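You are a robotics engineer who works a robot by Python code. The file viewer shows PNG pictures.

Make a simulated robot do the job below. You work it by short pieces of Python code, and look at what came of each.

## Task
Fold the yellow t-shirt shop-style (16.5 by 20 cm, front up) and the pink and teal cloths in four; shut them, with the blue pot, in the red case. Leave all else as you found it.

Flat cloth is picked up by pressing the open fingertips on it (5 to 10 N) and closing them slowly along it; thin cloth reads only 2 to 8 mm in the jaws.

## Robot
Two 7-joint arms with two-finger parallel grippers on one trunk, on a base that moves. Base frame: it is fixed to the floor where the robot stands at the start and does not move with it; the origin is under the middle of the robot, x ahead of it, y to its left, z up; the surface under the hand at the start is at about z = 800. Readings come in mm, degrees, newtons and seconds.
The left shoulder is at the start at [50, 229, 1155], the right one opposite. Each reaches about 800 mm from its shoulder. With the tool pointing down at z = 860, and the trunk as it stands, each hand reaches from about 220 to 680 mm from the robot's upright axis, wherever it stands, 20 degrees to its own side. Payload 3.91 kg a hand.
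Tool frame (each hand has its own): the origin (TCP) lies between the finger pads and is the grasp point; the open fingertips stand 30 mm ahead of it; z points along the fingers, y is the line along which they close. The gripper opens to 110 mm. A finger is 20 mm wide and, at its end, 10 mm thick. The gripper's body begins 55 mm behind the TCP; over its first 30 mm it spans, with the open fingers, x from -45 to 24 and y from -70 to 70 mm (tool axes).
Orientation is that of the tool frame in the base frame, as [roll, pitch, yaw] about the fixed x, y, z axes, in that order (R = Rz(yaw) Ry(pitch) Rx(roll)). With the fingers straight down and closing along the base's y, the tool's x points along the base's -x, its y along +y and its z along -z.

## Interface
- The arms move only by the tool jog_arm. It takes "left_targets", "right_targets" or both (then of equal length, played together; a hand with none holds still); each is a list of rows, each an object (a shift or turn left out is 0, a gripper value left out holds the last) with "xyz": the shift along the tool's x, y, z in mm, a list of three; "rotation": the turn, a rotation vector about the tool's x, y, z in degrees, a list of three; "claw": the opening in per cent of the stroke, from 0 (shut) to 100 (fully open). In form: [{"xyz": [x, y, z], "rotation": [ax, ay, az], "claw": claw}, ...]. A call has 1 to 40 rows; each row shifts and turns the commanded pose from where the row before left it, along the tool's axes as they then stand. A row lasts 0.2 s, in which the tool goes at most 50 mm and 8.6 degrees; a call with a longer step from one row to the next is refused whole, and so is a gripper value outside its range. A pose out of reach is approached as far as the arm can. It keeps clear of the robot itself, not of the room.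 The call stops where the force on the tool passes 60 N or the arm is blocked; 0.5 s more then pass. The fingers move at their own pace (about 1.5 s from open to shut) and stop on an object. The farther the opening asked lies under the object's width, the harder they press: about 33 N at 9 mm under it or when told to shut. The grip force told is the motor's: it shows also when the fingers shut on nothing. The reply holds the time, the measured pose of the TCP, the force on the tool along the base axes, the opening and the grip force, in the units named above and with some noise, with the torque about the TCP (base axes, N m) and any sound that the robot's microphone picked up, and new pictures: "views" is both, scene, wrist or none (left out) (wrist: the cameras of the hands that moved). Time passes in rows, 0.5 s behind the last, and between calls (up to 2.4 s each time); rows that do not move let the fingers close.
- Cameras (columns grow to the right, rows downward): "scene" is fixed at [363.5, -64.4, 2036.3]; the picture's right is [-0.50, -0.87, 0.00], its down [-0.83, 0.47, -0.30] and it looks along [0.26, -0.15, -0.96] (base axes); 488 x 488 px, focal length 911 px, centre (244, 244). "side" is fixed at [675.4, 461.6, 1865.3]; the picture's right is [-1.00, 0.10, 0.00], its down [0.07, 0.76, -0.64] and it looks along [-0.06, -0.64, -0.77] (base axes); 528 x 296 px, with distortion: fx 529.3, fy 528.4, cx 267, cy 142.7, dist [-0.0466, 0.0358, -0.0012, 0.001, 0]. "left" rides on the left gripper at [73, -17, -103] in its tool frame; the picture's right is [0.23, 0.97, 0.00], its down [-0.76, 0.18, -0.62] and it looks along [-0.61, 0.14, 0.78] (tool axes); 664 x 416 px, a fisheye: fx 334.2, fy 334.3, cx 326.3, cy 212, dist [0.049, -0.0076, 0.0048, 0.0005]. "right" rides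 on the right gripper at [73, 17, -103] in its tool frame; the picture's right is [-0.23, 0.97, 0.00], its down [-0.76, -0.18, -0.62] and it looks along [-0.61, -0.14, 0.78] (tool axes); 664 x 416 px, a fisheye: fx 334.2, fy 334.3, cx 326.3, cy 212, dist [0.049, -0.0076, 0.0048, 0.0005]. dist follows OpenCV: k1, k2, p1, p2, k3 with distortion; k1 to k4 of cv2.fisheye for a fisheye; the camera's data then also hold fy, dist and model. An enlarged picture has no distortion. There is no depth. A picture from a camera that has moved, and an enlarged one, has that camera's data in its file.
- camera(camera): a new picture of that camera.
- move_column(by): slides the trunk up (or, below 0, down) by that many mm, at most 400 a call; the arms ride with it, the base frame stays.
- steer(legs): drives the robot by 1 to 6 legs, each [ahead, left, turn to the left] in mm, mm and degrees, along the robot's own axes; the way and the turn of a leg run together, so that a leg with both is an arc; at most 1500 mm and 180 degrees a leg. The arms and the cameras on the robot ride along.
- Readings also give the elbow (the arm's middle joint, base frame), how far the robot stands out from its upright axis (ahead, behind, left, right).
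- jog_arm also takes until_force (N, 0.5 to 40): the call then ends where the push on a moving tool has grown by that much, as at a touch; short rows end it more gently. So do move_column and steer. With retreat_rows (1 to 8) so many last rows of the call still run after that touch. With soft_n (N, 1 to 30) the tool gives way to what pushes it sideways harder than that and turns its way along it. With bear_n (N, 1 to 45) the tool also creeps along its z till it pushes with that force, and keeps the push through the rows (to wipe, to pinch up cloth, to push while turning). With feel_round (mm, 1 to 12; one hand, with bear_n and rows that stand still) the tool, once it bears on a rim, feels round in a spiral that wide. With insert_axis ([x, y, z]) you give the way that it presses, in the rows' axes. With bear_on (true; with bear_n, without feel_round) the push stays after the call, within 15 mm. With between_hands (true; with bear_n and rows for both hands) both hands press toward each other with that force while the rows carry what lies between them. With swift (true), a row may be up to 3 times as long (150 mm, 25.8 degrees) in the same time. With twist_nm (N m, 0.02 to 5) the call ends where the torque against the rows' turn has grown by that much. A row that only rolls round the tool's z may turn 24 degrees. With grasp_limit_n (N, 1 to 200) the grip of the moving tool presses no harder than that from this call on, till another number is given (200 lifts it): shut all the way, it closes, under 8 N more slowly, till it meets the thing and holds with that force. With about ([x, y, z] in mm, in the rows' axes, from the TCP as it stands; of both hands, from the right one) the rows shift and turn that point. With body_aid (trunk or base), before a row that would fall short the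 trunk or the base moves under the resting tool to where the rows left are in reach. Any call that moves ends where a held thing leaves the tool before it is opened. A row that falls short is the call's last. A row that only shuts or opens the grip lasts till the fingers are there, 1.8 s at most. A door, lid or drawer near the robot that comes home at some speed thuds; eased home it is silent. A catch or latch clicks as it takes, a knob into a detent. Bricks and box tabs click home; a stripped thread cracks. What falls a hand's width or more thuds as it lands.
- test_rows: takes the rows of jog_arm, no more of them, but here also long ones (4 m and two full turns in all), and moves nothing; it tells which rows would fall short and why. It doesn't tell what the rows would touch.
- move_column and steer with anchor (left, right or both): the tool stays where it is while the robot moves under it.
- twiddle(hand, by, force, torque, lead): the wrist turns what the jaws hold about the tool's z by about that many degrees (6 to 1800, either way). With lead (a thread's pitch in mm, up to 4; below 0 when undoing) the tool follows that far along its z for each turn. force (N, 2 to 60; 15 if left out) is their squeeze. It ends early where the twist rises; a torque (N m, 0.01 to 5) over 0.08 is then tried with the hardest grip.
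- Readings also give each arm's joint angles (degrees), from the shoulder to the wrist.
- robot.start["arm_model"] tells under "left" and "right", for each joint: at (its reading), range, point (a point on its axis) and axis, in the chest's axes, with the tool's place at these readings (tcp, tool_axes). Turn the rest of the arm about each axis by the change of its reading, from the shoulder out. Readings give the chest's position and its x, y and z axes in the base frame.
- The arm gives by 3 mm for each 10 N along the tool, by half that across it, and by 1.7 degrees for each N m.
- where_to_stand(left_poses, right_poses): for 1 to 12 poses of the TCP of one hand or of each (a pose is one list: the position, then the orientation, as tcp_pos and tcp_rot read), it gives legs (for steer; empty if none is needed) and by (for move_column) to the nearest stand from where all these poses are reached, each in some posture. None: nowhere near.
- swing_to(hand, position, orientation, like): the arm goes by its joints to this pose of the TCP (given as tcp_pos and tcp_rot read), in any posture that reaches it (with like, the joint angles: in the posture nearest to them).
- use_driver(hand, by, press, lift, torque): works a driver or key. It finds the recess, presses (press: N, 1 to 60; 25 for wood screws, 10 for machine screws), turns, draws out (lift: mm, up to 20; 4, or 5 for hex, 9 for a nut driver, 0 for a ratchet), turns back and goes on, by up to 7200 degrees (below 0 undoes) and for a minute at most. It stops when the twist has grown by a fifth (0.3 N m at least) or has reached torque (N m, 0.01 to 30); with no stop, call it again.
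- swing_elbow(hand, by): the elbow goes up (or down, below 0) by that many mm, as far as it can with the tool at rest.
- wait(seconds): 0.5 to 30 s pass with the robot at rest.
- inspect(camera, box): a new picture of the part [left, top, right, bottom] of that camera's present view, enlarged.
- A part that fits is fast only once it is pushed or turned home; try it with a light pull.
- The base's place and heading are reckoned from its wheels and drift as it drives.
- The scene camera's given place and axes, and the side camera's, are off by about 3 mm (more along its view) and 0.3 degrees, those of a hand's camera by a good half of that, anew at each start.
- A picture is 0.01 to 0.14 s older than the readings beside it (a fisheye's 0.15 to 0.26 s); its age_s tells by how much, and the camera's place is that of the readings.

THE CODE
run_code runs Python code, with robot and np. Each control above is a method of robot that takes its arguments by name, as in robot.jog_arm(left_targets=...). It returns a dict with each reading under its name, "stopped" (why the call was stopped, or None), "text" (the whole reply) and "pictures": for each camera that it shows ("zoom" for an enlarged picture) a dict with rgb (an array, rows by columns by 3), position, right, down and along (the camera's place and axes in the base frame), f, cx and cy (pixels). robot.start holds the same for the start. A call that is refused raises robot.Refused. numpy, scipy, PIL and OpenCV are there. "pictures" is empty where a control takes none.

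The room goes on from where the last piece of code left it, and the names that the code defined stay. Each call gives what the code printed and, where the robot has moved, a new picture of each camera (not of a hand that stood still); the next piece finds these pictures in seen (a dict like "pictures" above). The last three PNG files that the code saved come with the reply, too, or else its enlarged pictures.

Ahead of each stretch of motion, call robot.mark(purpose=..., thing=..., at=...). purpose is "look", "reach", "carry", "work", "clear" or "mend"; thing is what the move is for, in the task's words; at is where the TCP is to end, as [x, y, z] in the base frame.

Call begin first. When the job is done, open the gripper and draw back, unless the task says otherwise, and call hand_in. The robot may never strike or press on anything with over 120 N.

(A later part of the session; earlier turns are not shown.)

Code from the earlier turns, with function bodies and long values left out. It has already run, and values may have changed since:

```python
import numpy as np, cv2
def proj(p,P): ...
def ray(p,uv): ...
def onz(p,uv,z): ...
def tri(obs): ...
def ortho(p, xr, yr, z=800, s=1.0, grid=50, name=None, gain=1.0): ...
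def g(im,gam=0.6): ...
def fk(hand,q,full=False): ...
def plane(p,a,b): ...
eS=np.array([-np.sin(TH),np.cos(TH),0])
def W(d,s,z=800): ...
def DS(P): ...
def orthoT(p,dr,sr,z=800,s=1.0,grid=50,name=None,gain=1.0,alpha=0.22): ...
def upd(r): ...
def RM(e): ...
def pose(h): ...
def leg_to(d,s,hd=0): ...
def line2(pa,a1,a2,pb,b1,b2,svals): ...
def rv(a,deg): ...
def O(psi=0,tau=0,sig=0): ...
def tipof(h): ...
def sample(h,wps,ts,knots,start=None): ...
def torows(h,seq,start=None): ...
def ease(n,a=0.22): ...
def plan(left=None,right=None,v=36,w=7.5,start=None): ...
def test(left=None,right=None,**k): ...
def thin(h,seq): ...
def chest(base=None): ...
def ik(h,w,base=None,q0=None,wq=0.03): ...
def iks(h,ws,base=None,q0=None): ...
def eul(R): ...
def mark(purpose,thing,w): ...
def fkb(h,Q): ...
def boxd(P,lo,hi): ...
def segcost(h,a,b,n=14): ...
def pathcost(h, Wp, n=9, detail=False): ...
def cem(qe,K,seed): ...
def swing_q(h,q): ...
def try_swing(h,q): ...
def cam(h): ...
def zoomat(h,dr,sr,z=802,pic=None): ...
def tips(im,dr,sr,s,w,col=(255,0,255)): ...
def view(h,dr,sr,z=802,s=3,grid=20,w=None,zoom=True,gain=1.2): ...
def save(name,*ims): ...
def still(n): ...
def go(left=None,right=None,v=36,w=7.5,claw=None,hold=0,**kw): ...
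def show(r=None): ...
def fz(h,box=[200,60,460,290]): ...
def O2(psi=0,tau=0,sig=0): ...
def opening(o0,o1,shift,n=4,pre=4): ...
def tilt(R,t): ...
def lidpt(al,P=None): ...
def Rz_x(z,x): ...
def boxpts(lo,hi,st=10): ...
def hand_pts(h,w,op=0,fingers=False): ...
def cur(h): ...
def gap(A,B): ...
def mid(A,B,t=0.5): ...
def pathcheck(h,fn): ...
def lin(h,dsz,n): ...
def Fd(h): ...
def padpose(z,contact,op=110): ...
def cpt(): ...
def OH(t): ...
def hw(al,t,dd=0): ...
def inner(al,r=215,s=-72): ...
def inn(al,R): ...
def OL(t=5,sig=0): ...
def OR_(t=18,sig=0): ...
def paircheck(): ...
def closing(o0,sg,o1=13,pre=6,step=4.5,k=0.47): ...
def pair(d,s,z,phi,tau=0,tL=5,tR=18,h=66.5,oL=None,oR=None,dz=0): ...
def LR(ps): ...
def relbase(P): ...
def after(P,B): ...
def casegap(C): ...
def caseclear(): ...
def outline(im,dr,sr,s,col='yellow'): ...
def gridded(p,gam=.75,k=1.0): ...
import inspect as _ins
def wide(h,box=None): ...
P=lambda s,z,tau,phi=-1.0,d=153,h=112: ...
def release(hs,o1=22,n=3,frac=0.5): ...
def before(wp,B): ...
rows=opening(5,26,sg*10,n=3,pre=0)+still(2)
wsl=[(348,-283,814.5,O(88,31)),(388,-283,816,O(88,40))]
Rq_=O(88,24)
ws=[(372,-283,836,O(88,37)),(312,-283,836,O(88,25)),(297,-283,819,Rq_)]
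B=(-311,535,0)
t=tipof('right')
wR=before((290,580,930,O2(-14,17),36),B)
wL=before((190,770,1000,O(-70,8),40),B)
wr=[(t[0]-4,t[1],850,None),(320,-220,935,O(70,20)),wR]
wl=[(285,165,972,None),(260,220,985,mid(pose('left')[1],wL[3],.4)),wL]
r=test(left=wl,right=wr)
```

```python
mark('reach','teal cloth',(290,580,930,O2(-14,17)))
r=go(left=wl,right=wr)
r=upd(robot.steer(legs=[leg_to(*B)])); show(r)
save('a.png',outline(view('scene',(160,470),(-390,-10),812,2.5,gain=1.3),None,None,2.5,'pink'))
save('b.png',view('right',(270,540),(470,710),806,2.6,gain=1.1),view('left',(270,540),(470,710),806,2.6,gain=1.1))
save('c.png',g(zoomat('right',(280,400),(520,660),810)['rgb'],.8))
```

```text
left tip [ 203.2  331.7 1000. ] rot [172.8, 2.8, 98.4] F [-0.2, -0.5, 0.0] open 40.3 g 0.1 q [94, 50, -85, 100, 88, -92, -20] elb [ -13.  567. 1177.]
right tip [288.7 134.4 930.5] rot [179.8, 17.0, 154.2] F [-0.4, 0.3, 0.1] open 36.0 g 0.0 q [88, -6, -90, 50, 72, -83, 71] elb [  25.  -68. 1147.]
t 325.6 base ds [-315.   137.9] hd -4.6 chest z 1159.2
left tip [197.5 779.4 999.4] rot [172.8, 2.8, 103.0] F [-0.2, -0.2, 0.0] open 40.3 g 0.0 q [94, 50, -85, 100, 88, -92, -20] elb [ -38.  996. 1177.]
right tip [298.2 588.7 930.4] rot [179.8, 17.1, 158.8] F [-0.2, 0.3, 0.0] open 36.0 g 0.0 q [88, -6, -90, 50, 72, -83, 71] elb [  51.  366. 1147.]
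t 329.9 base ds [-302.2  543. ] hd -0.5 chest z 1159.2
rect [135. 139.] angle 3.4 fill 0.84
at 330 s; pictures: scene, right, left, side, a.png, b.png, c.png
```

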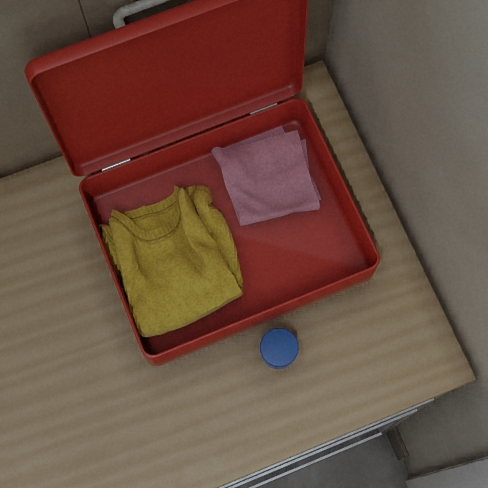

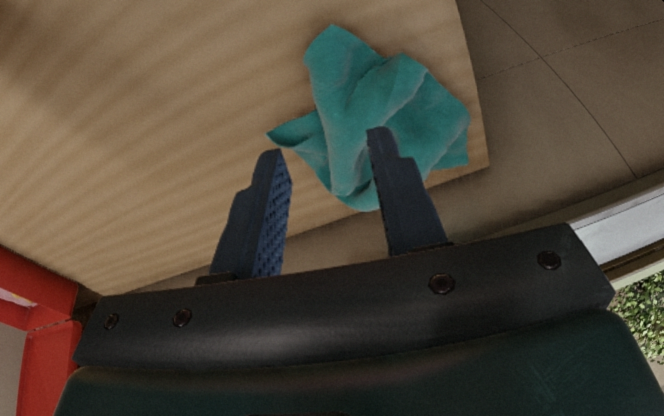

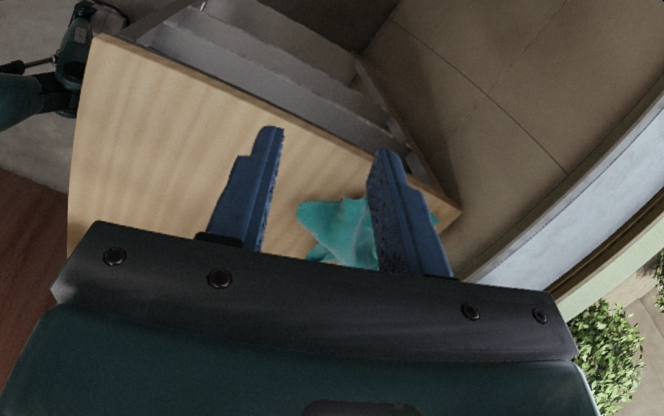

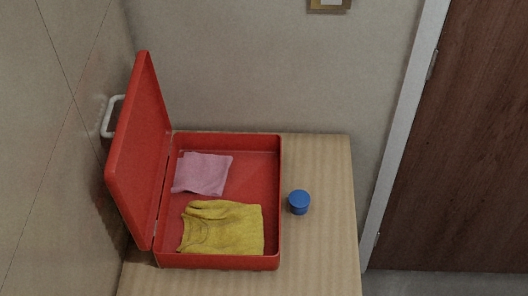

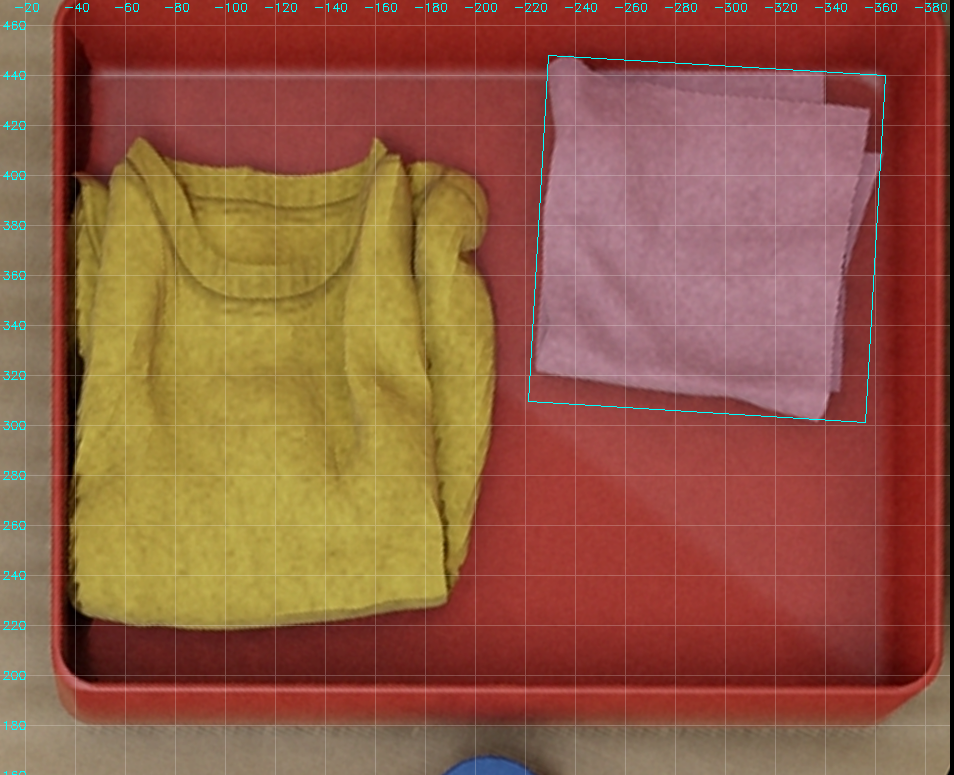

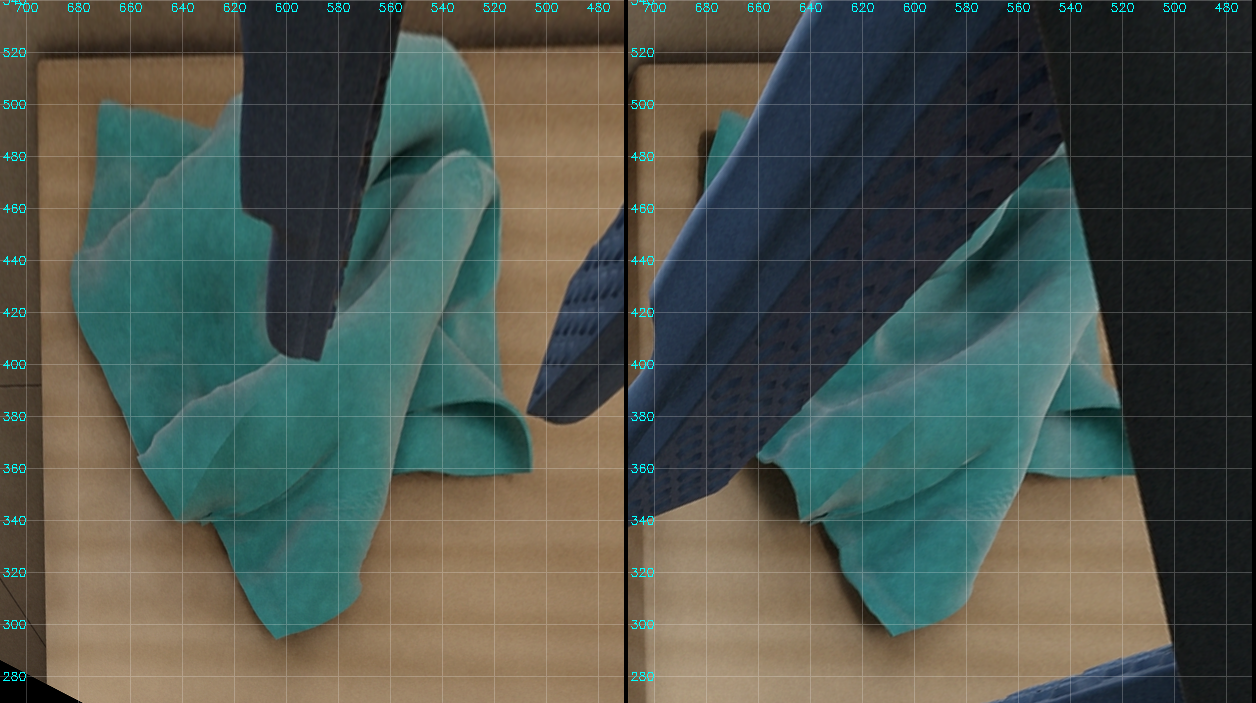

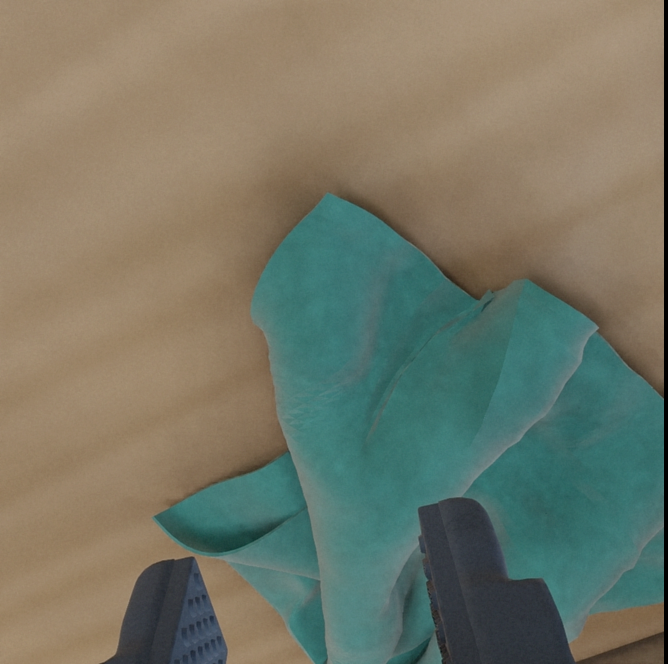

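```python
Ra=O2(-14,15)
w=(321,596.5,812,Ra,34)
r=test(right=[w,(321,596.5,802,Ra)])
assert 'every row' in r['text']
mark('reach','teal cloth',(321,596.5,803,Ra))
r=go(right=[(314,596,860,Ra,34),w],v=22)
save('b.png',fz('right',[180,20,480,250]))
rows=closing(34,0,o1=14,pre=7)
r=upd(robot.jog_arm(right_targets=rows,bear_n=8)); show(r)
save('a.png',fz('right',[180,20,480,250]),g(zoomat('left',(280,400),(520,660),810)['rgb'],.8))
```

```text
5 rows: right hand would fall short: row 5 (row 5: joint 2 at its end (1 is at the shoulder); short by 14.0 mm and 0.0 degrees; the last pose is in reach with the trunk moved by -50.0 mm; with body_aid the robot looks for a place from which the rows are in reach)
Traceback (most recent call last):
  File "code132", line 4, in <module>
    assert 'every row' in r['text']
           ^^^^^^^^^^^^^^^^^^^^^^^^
AssertionError
at 330 s; pictures: scene, side
```

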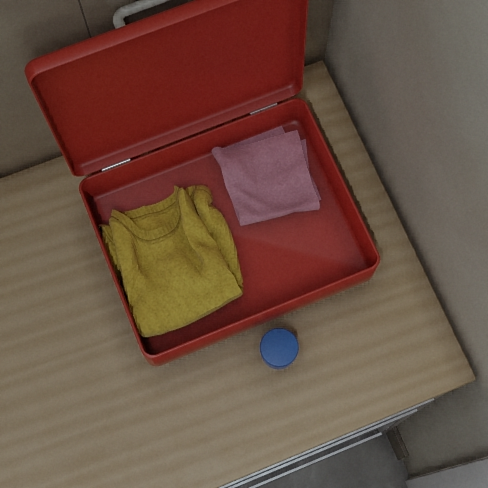

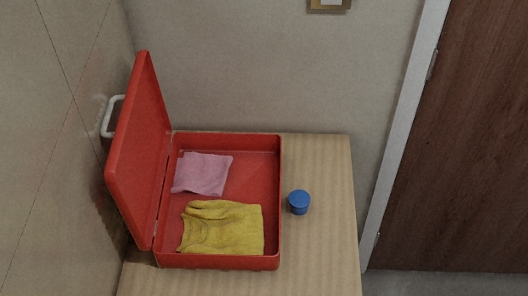

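```python
for tau in (19,22,25):
    Ra=O2(-12,tau); r=test(right=[(322,597,812,Ra,34),(323,597,800,Ra)])
    if 'every row' in r['text']: break
print(tau)
Ra=O2(-12,tau+1); w=(322,597,813,Ra,34)
assert 'every row' in r['text']
mark('reach','teal cloth',(322,597,803,Ra))
r=go(right=[(312,597,860,Ra,34),w],v=22)
save('b.png',fz('right',[180,20,480,250]))
rows=closing(34,0,o1=14,pre=7)
r=upd(robot.jog_arm(right_targets=rows,bear_n=8)); show(r)
save('a.png',fz('right',[180,20,480,250]),g(zoomat('left',(280,400),(520,660),810)['rgb'],.8))
```

```text
5 rows: every row is in reach
19
left tip [197.4 779.6 999.5] rot [172.8, 2.8, 103.0] F [-0.3, -0.1, 0.1] open 40.3 g 0.2 q [94, 50, -85, 100, 88, -92, -20] elb [ -38.  996. 1177.]
right tip [322.6 596.2 813.9] rot [-179.8, 19.8, 161.0] F [-0.3, 0.3, 0.1] open 36.0 g 0.1 q [75, -16, -93, 27, 64, -68, 62] elb [  27.  421. 1085.]
t 332.4 base ds [-302.3  543.2] hd -0.5 chest z 1159.2
left tip [196.9 779.6 999.8] rot [172.8, 2.8, 103.0] F [-0.2, -0.2, 0.0] open 40.3 g 0.1 q [94, 50, -85, 100, 88, -92, -20] elb [ -38.  996. 1177.]
right tip [326.7 597.6 806. ] rot [179.7, 20.4, 161.1] F [-0.4, 1.2, 7.5] open 5.0 g 4.6 q [74, -19, -92, 23, 64, -66, 60] elb [  22.  431. 1080.]
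t 340.8 base ds [-302.3  543.2] hd -0.5 chest z 1159.3
at 341 s; pictures: scene, right, side, b.png, a.png
```

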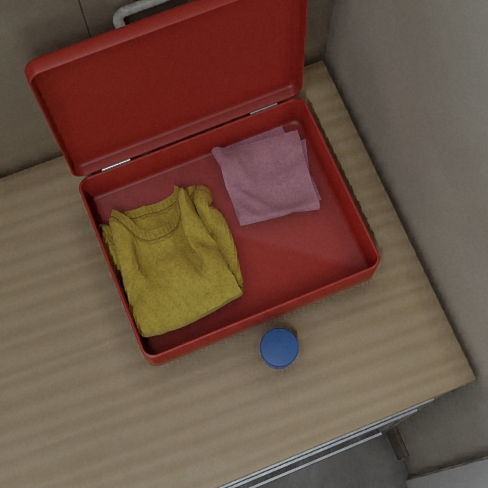

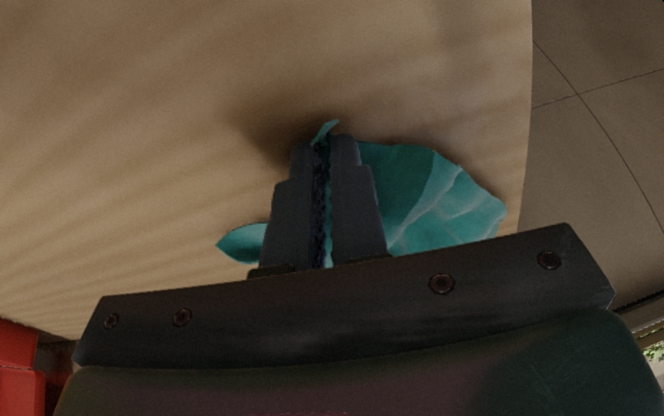

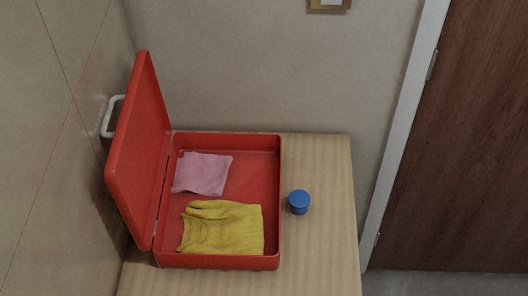

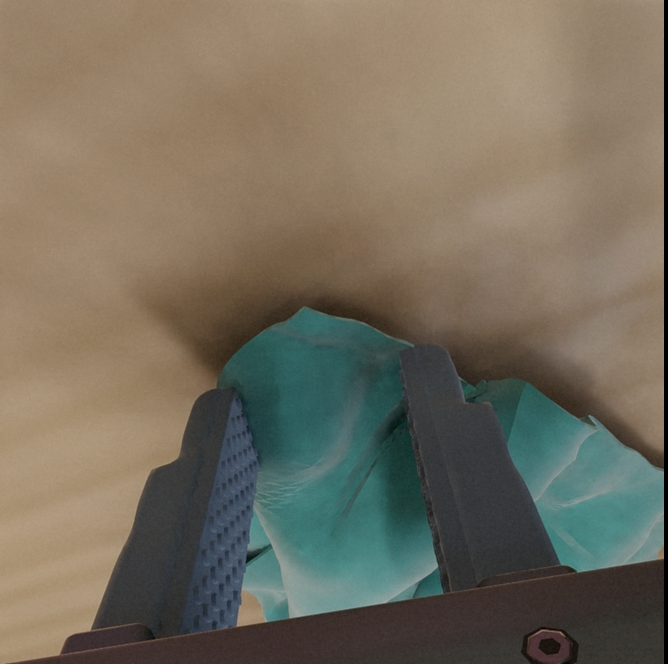

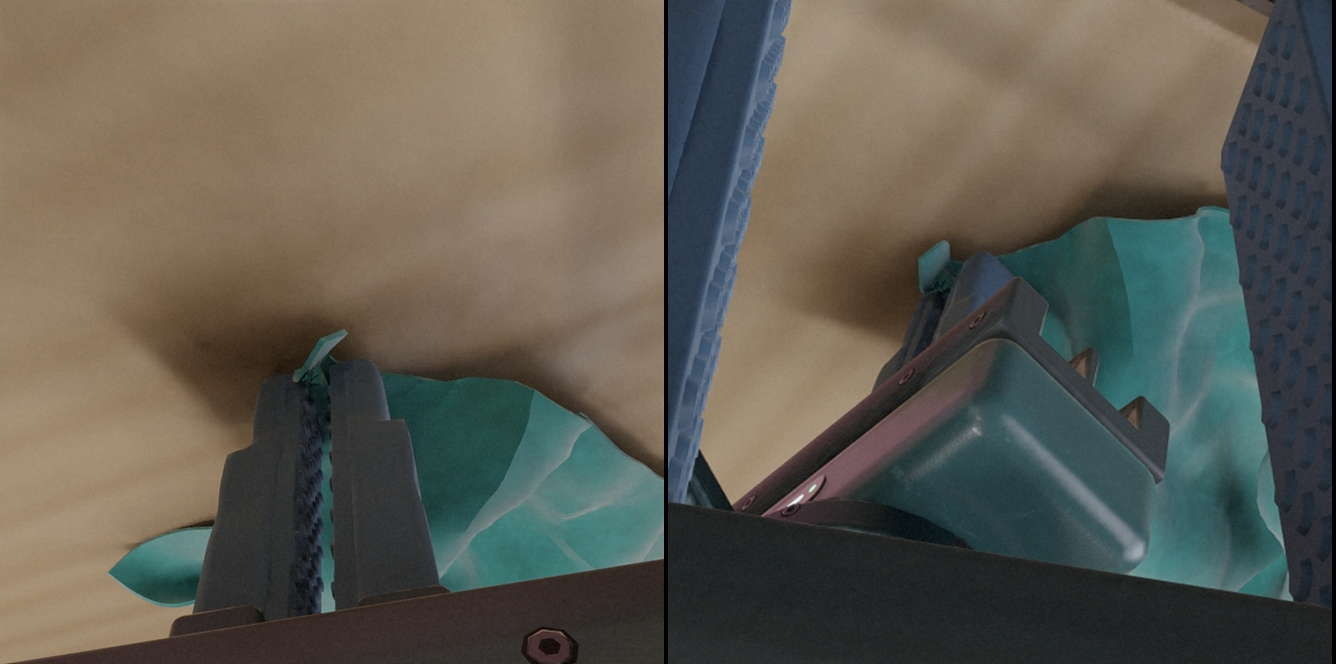

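```python
wr=[(315,592,840,None),(220,510,880,O2(0,16)),(100,400,875,O2(20,12))]
wl=[(200,775,999,None),(225,730,985,O2(-66,9)),(265,650,965,O2(-60,10),36)]
r=test(left=wl,right=wr); print(paircheck().min(0))
assert 'every row' in r['text']
mark('work','teal cloth',wr[-1])
r=go(left=wl,right=wr,v=22,hold=1)
save('a.png',orthoT(wide('left'),(40,520),(330,700),806,2,20,None,1.1),orthoT(wide('right'),(40,520),(330,700),806,2,20,None,1.1))
```

```text
12 rows: every row is in reach
[ 76. 376. 487.  10. 770.]
left tip [265.2 649.9 964.6] rot [179.9, 9.7, 113.0] F [-0.3, -0.2, 0.0] open 36.3 g 0.0 q [89, 27, -85, 75, 90, -85, -11] elb [  33.  894. 1159.]
right tip [ 99.2 398.5 872.1] rot [-179.9, 11.5, -167.3] F [-0.3, 0.6, 0.0] open 2.3 g 33.0 q [80, 47, -94, 123, 69, -78, 58] elb [ -34.  100. 1121.]
t 345.0 base ds [-302.3  543.2] hd -0.5 chest z 1159.7
at 345 s; pictures: scene, right, left, side, a.png
```

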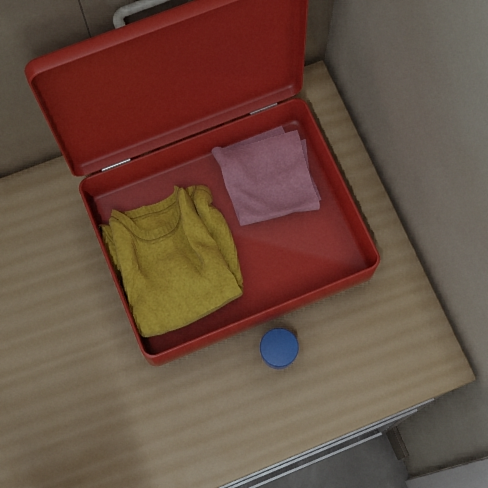

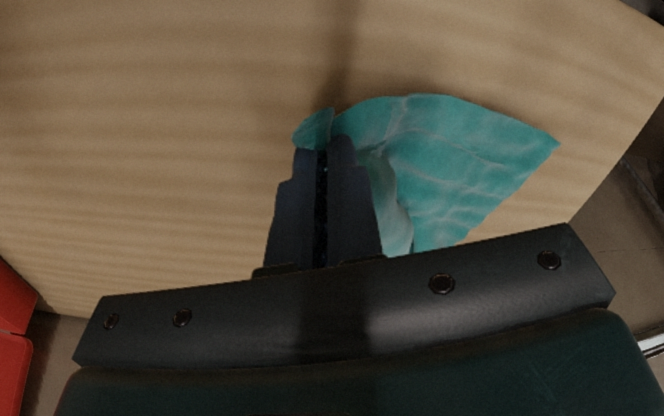

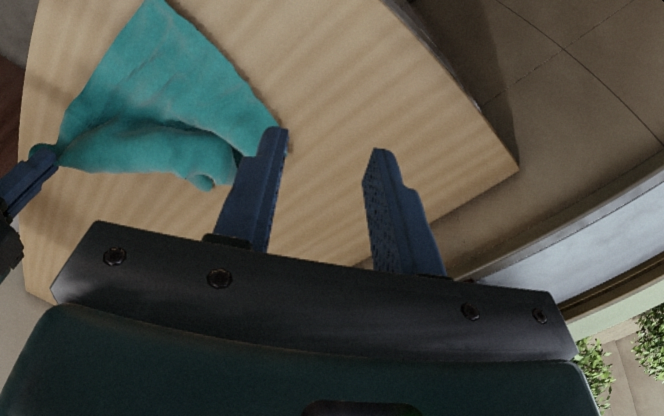

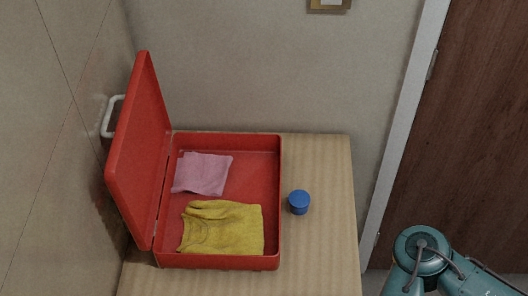

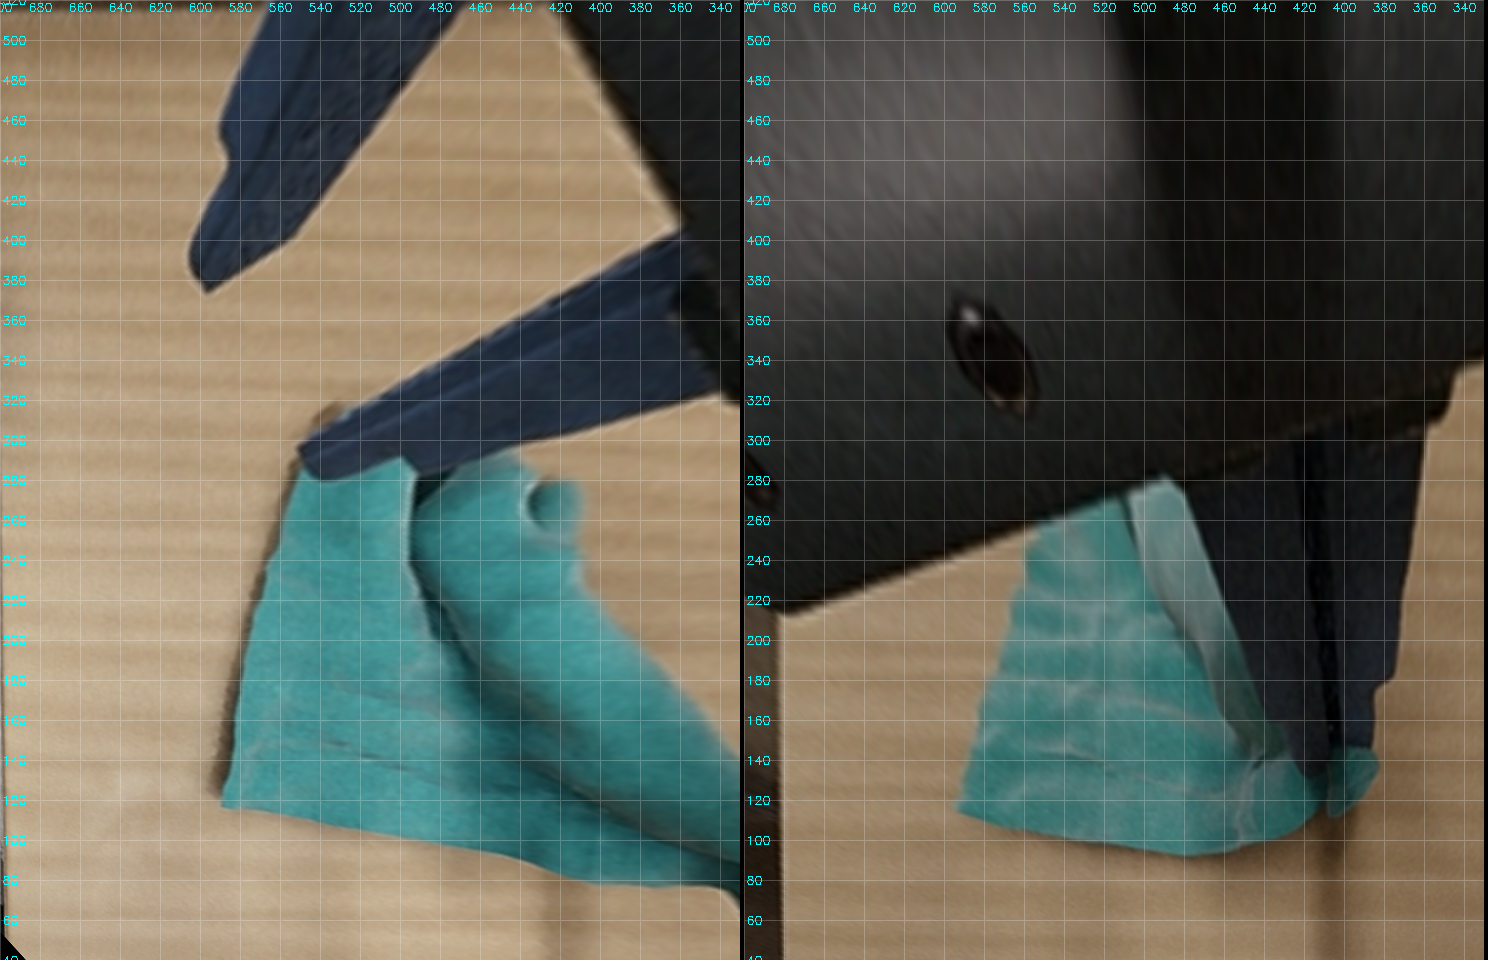

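```python
save('a.png',g(zoomat('right',(80,220),(480,620),806)['rgb'],.8),g(zoomat('left',(80,340),(400,620),806)['rgb'],.85))
```

```text
at 345 s; pictures: a.png
```

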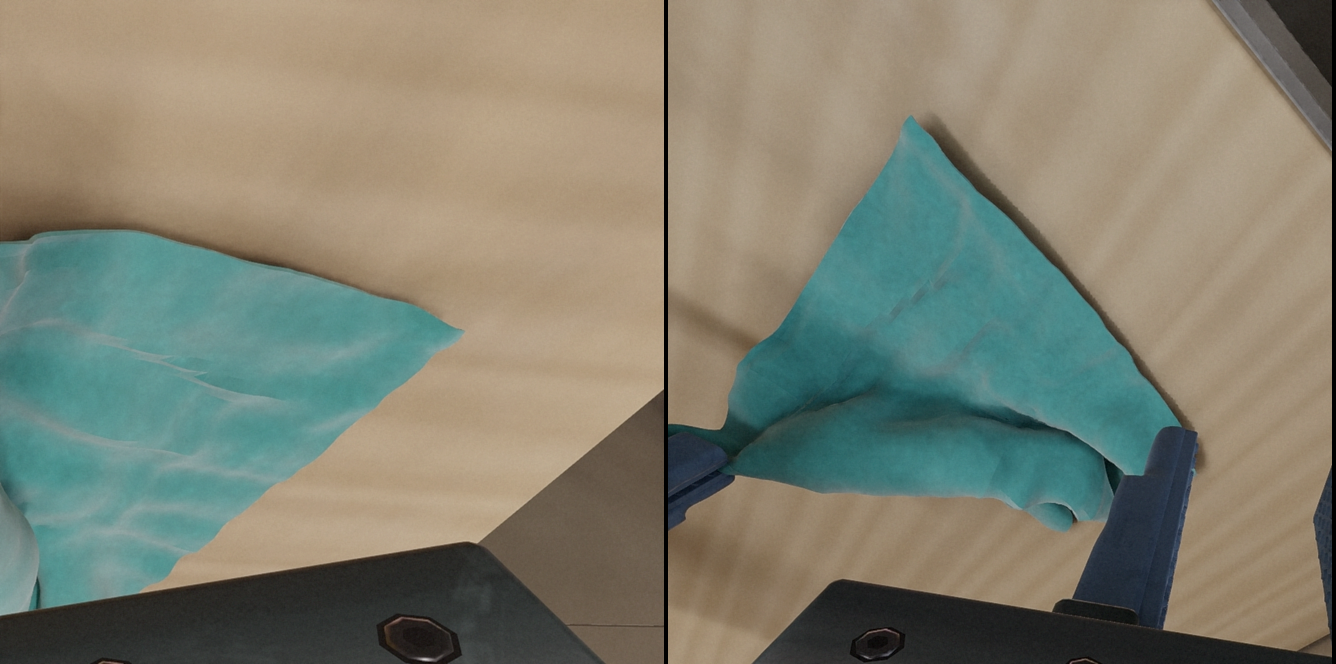

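```python
Rc=O2(-55,12)
wl=[(180,625,910,Rc),(130,590,858,Rc,36)]
r=test(left=wl); print(gap(hand_pts('left',wl[-1],36,True),hand_pts('right',cur('right'),3,True)))
assert 'every row' in r['text']
mark('reach','teal cloth',(135,572,803,Rc))
r=go(left=wl,v=26,hold=1)
save('a.png',g(zoomat('left',(90,220),(520,620),806)['rgb'],.85),g(zoomat('left',(180,360),(450,620),806)['rgb'],.85))
```

```text
7 rows: every row is in reach
90.02883246909751
left tip [129.6 589.5 858.2] rot [-179.9, 12.3, 117.7] F [0.1, -0.1, 0.2] open 36.3 g 0.0 q [79, 31, -92, 107, 74, -74, 23] elb [  18.  915. 1103.]
right tip [ 99.4 398.7 872.2] rot [-179.9, 11.5, -167.3] F [-0.2, 0.6, -0.1] open 2.3 g 33.3 q [81, 47, -94, 123, 69, -78, 58] elb [ -34.  101. 1120.]
t 347.3 base ds [-302.3  543.2] hd -0.5 chest z 1158.7
at 347 s; pictures: scene, left, side, a.png
```

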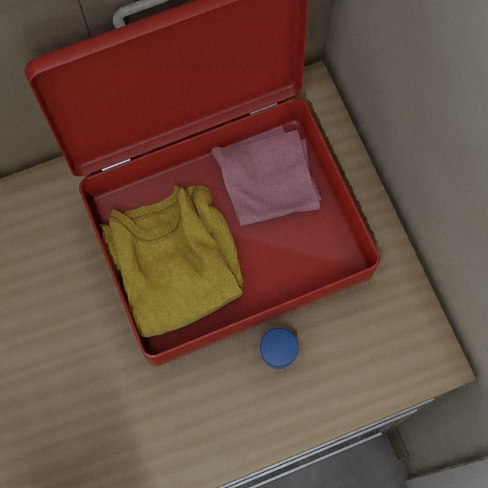

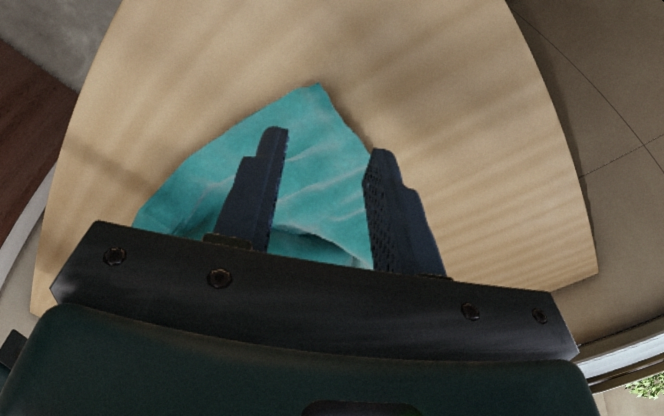

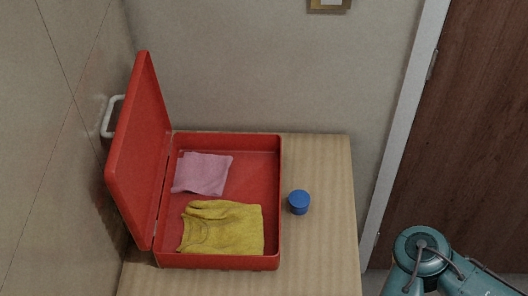

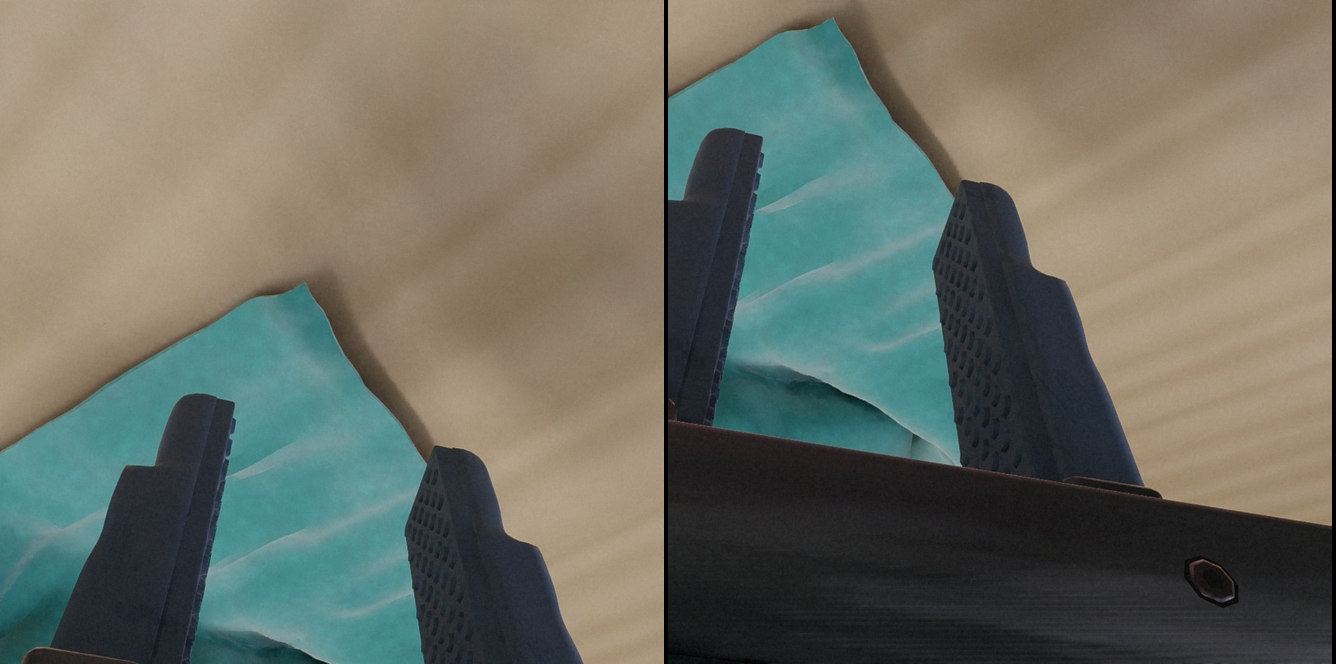

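```python
p=zoomat('left',(90,220),(520,620),806)
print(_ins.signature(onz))
c=DS(onz(p,(305,283),807)); print(c)
u=np.array([np.cos(np.radians(-56)),np.sin(np.radians(-56))]); cc=c[:2]+33*u
Rc=O2(-56,10); w=(cc[0],cc[1],811,Rc,34)
r=go(left=[w],v=18)
rows=closing(34,0,o1=14,pre=7)
r=upd(robot.jog_arm(left_targets=rows,bear_n=8)); show(r)
save('a.png',fz('left',[180,20,480,250]),g(zoomat('right',(80,220),(480,620),806)['rgb'],.8))
```

```text
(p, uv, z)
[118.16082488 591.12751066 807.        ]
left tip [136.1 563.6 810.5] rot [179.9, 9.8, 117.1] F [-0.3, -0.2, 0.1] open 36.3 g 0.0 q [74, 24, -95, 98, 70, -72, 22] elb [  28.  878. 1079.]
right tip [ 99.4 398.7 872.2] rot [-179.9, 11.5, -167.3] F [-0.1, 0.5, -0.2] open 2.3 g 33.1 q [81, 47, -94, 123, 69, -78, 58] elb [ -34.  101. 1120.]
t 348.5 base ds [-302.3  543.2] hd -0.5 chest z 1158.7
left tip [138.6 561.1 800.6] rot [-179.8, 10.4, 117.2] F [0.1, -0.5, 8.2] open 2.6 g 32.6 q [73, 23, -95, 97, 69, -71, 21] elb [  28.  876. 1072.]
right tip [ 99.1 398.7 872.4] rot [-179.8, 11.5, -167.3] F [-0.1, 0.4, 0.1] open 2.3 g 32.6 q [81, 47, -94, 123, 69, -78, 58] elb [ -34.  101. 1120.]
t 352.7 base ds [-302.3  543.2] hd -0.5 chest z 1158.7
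at 353 s; pictures: scene, left, side, a.png
```

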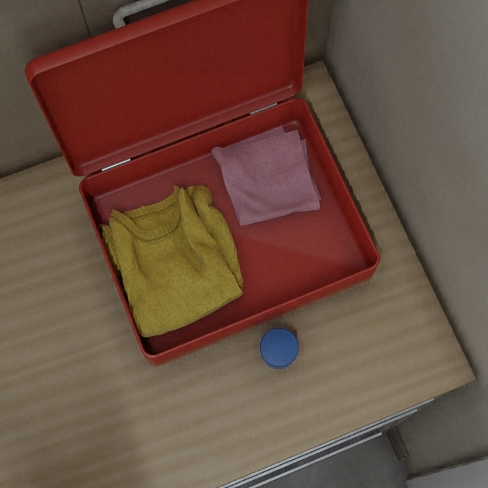

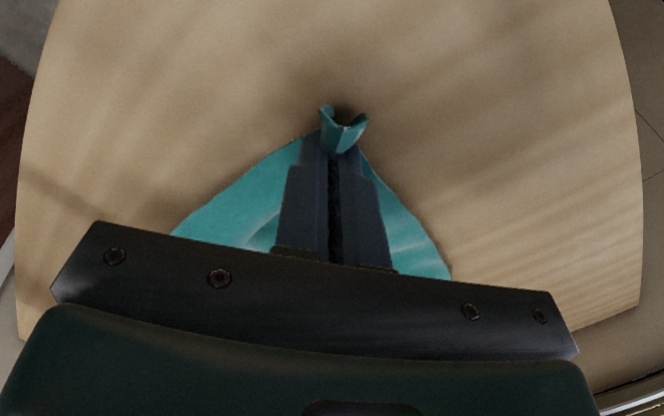

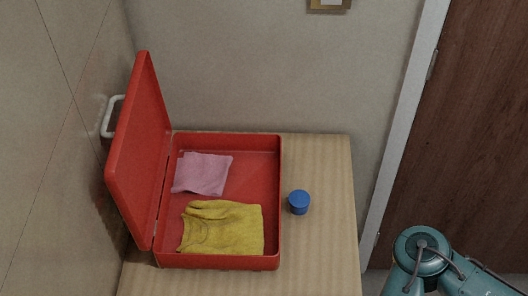

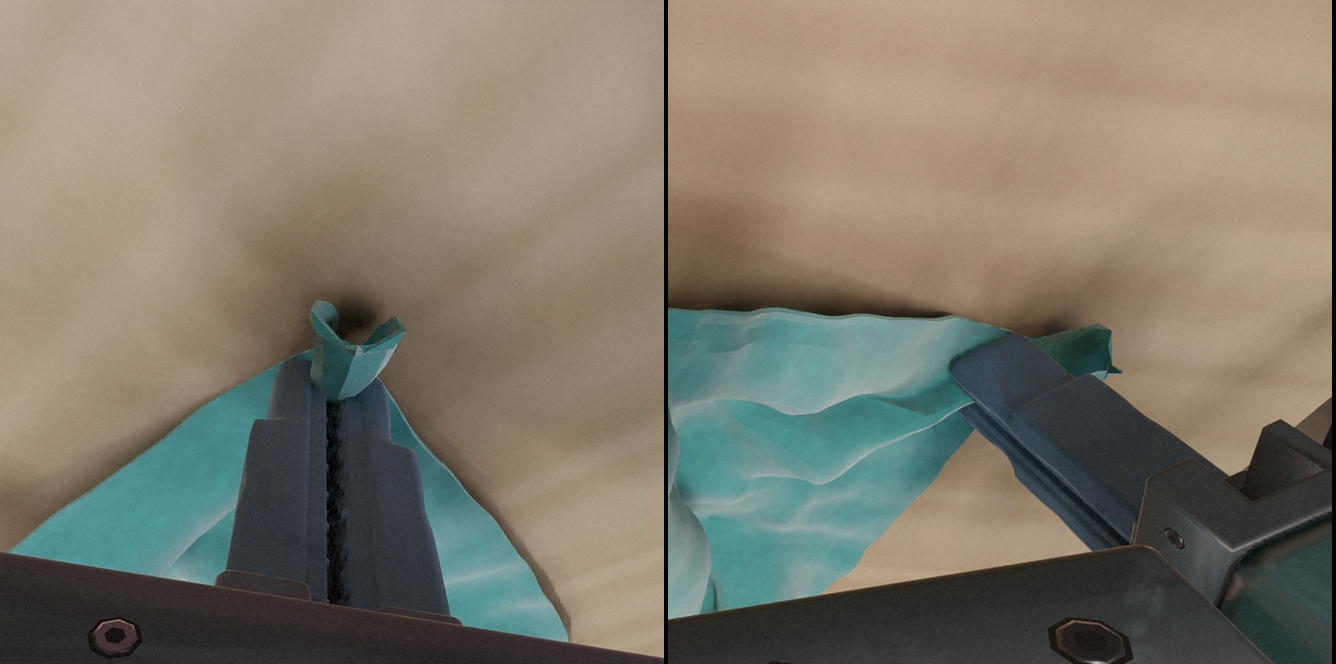

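```python
def duo(d,s,z,h,tau,yaw=62,v=8):
    return (d,s+h,z,rv(eS,-tau)@O2(-yaw,v)),(d,s-h,z,rv(eS,-tau)@O2(yaw,v))
a1=((150,566,860,O2(-57,10)),(125,392,890,O2(30,11)))
seq=[a1,duo(215,490,970,93,10),duo(300,505,1068,96,20)]
r=test(**LR(seq)); print(paircheck().min(0))
r2=test(**LR(seq+[duo(250,505,980,96,18),duo(130,505,870,96,10),duo(55,505,808,96,5)])); print(paircheck().min(0))
assert 'every row' in r['text']
mark('work','teal cloth',seq[-1][0])
r=go(**LR(seq),v=26,hold=3)
save('a.png',g(wide('left')['rgb'],.85),g(wide('right')['rgb'],.85))
```

```text
13 rows: every row is in reach
[ 70. 363. 399.   5. 739.]
25 rows: every row is in reach
[ 69. 363. 399.   2. 739.]
left tip [ 300.1  598.9 1065.2] rot [161.6, 16.6, 107.1] F [-0.5, -3.3, -0.2] open 2.6 g 32.8 q [98, 21, -82, 78, 78, -84, -6] elb [  41.  863. 1201.]
right tip [ 300.6  410.9 1068.9] rot [-161.8, 17.3, -120.6] F [0.0, 3.0, -0.1] open 2.3 g 33.2 q [99, 32, -83, 82, 83, -81, -13] elb [  14.  166. 1203.]
t 356.6 base ds [-302.3  543.2] hd -0.5 chest z 1159.2
at 357 s; pictures: scene, right, left, side, a.png
```

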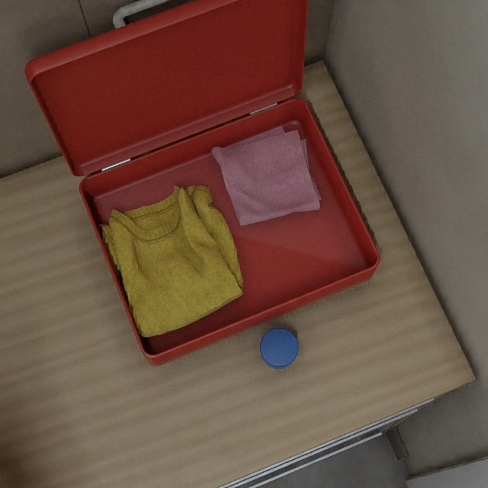

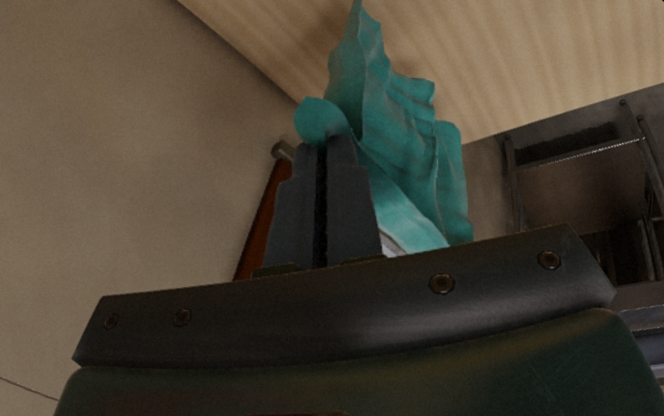

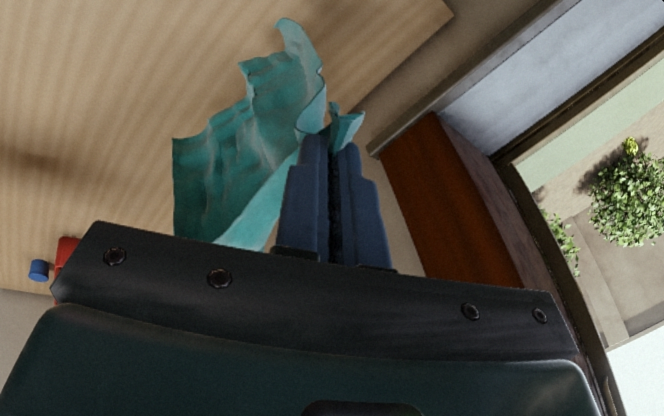

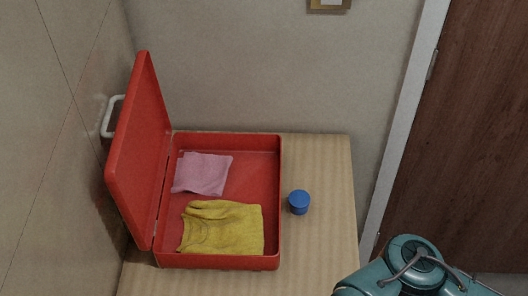

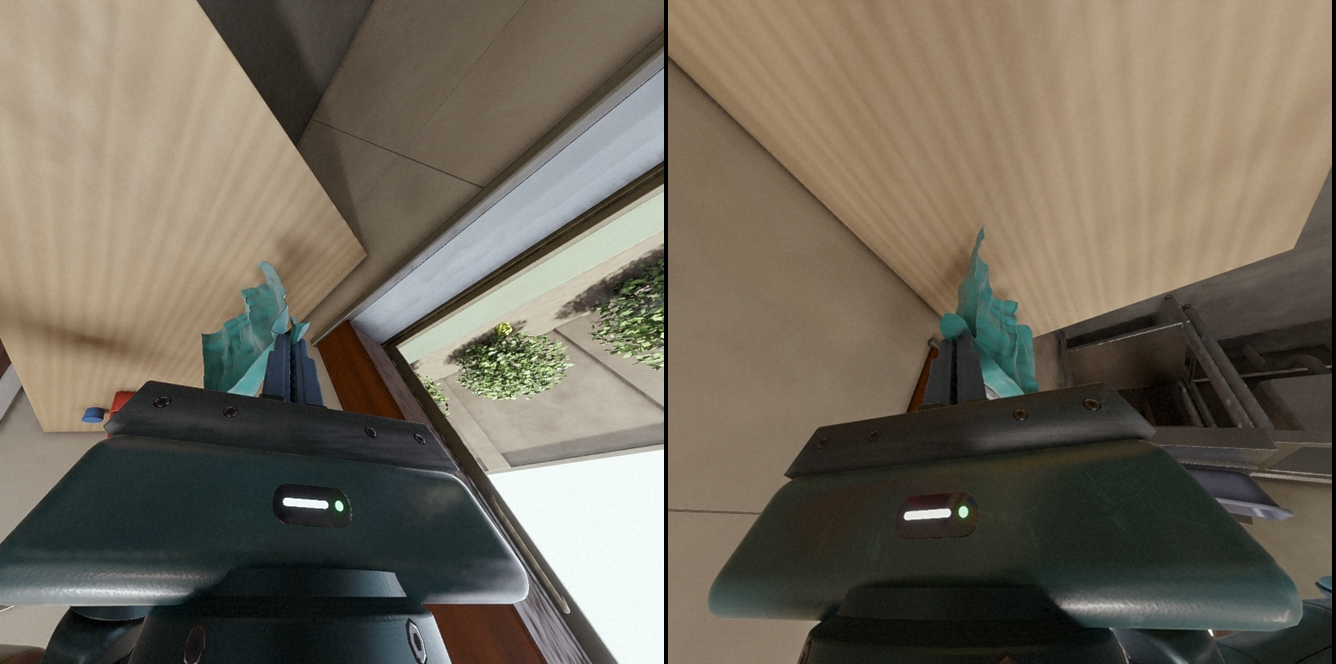

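```python
pl=wide('left',[150,0,400,250]); pr=wide('right',[270,0,520,250])
save('a.png',g(pl['rgb'],.75),g(pr['rgb'],.7))
```

```text
at 357 s; pictures: a.png
```

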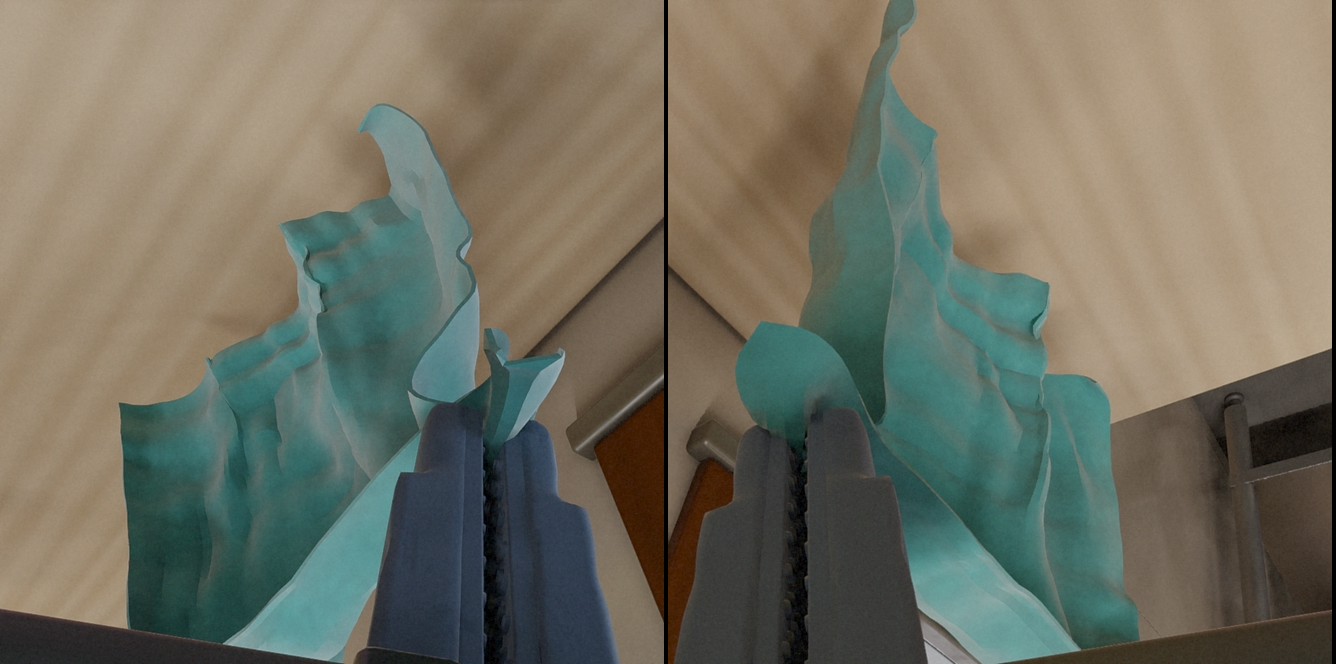

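```python
seq=[duo(288,505,1030,94,20),duo(235,505,975,94,18),duo(135,505,885,94,12),duo(75,505,832,94,7),duo(52,505,810,94,5)]
r=test(**LR(seq)); print(paircheck().min(0))
assert 'every row' in r['text']
r=go(**LR(seq),v=22,hold=1)
save('a.png',orthoT(wide('left'),(0,340),(350,660),804,2,20,None,1.1),orthoT(wide('right'),(0,340),(350,660),804,2,20,None,1.1))
```

```text
13 rows: every row is in reach
[108. 372. 400.   7. 751.]
left tip [ 53.2 599.5 809.9] rot [175.1, 10.5, 109.9] F [-0.4, -4.1, -0.1] open 2.6 g 33.3 q [72, 33, -99, 121, 58, -75, 30] elb [   6.  922. 1074.]
right tip [ 53.1 410.7 811.2] rot [-175.2, 10.7, -124.5] F [0.3, 4.2, 0.4] open 2.3 g 33.5 q [74, 48, -101, 126, 59, -70, 22] elb [ -44.   97. 1094.]
t 362.0 base ds [-302.3  543.2] hd -0.5 chest z 1159.2
at 362 s; pictures: scene, right, left, side, a.png
```

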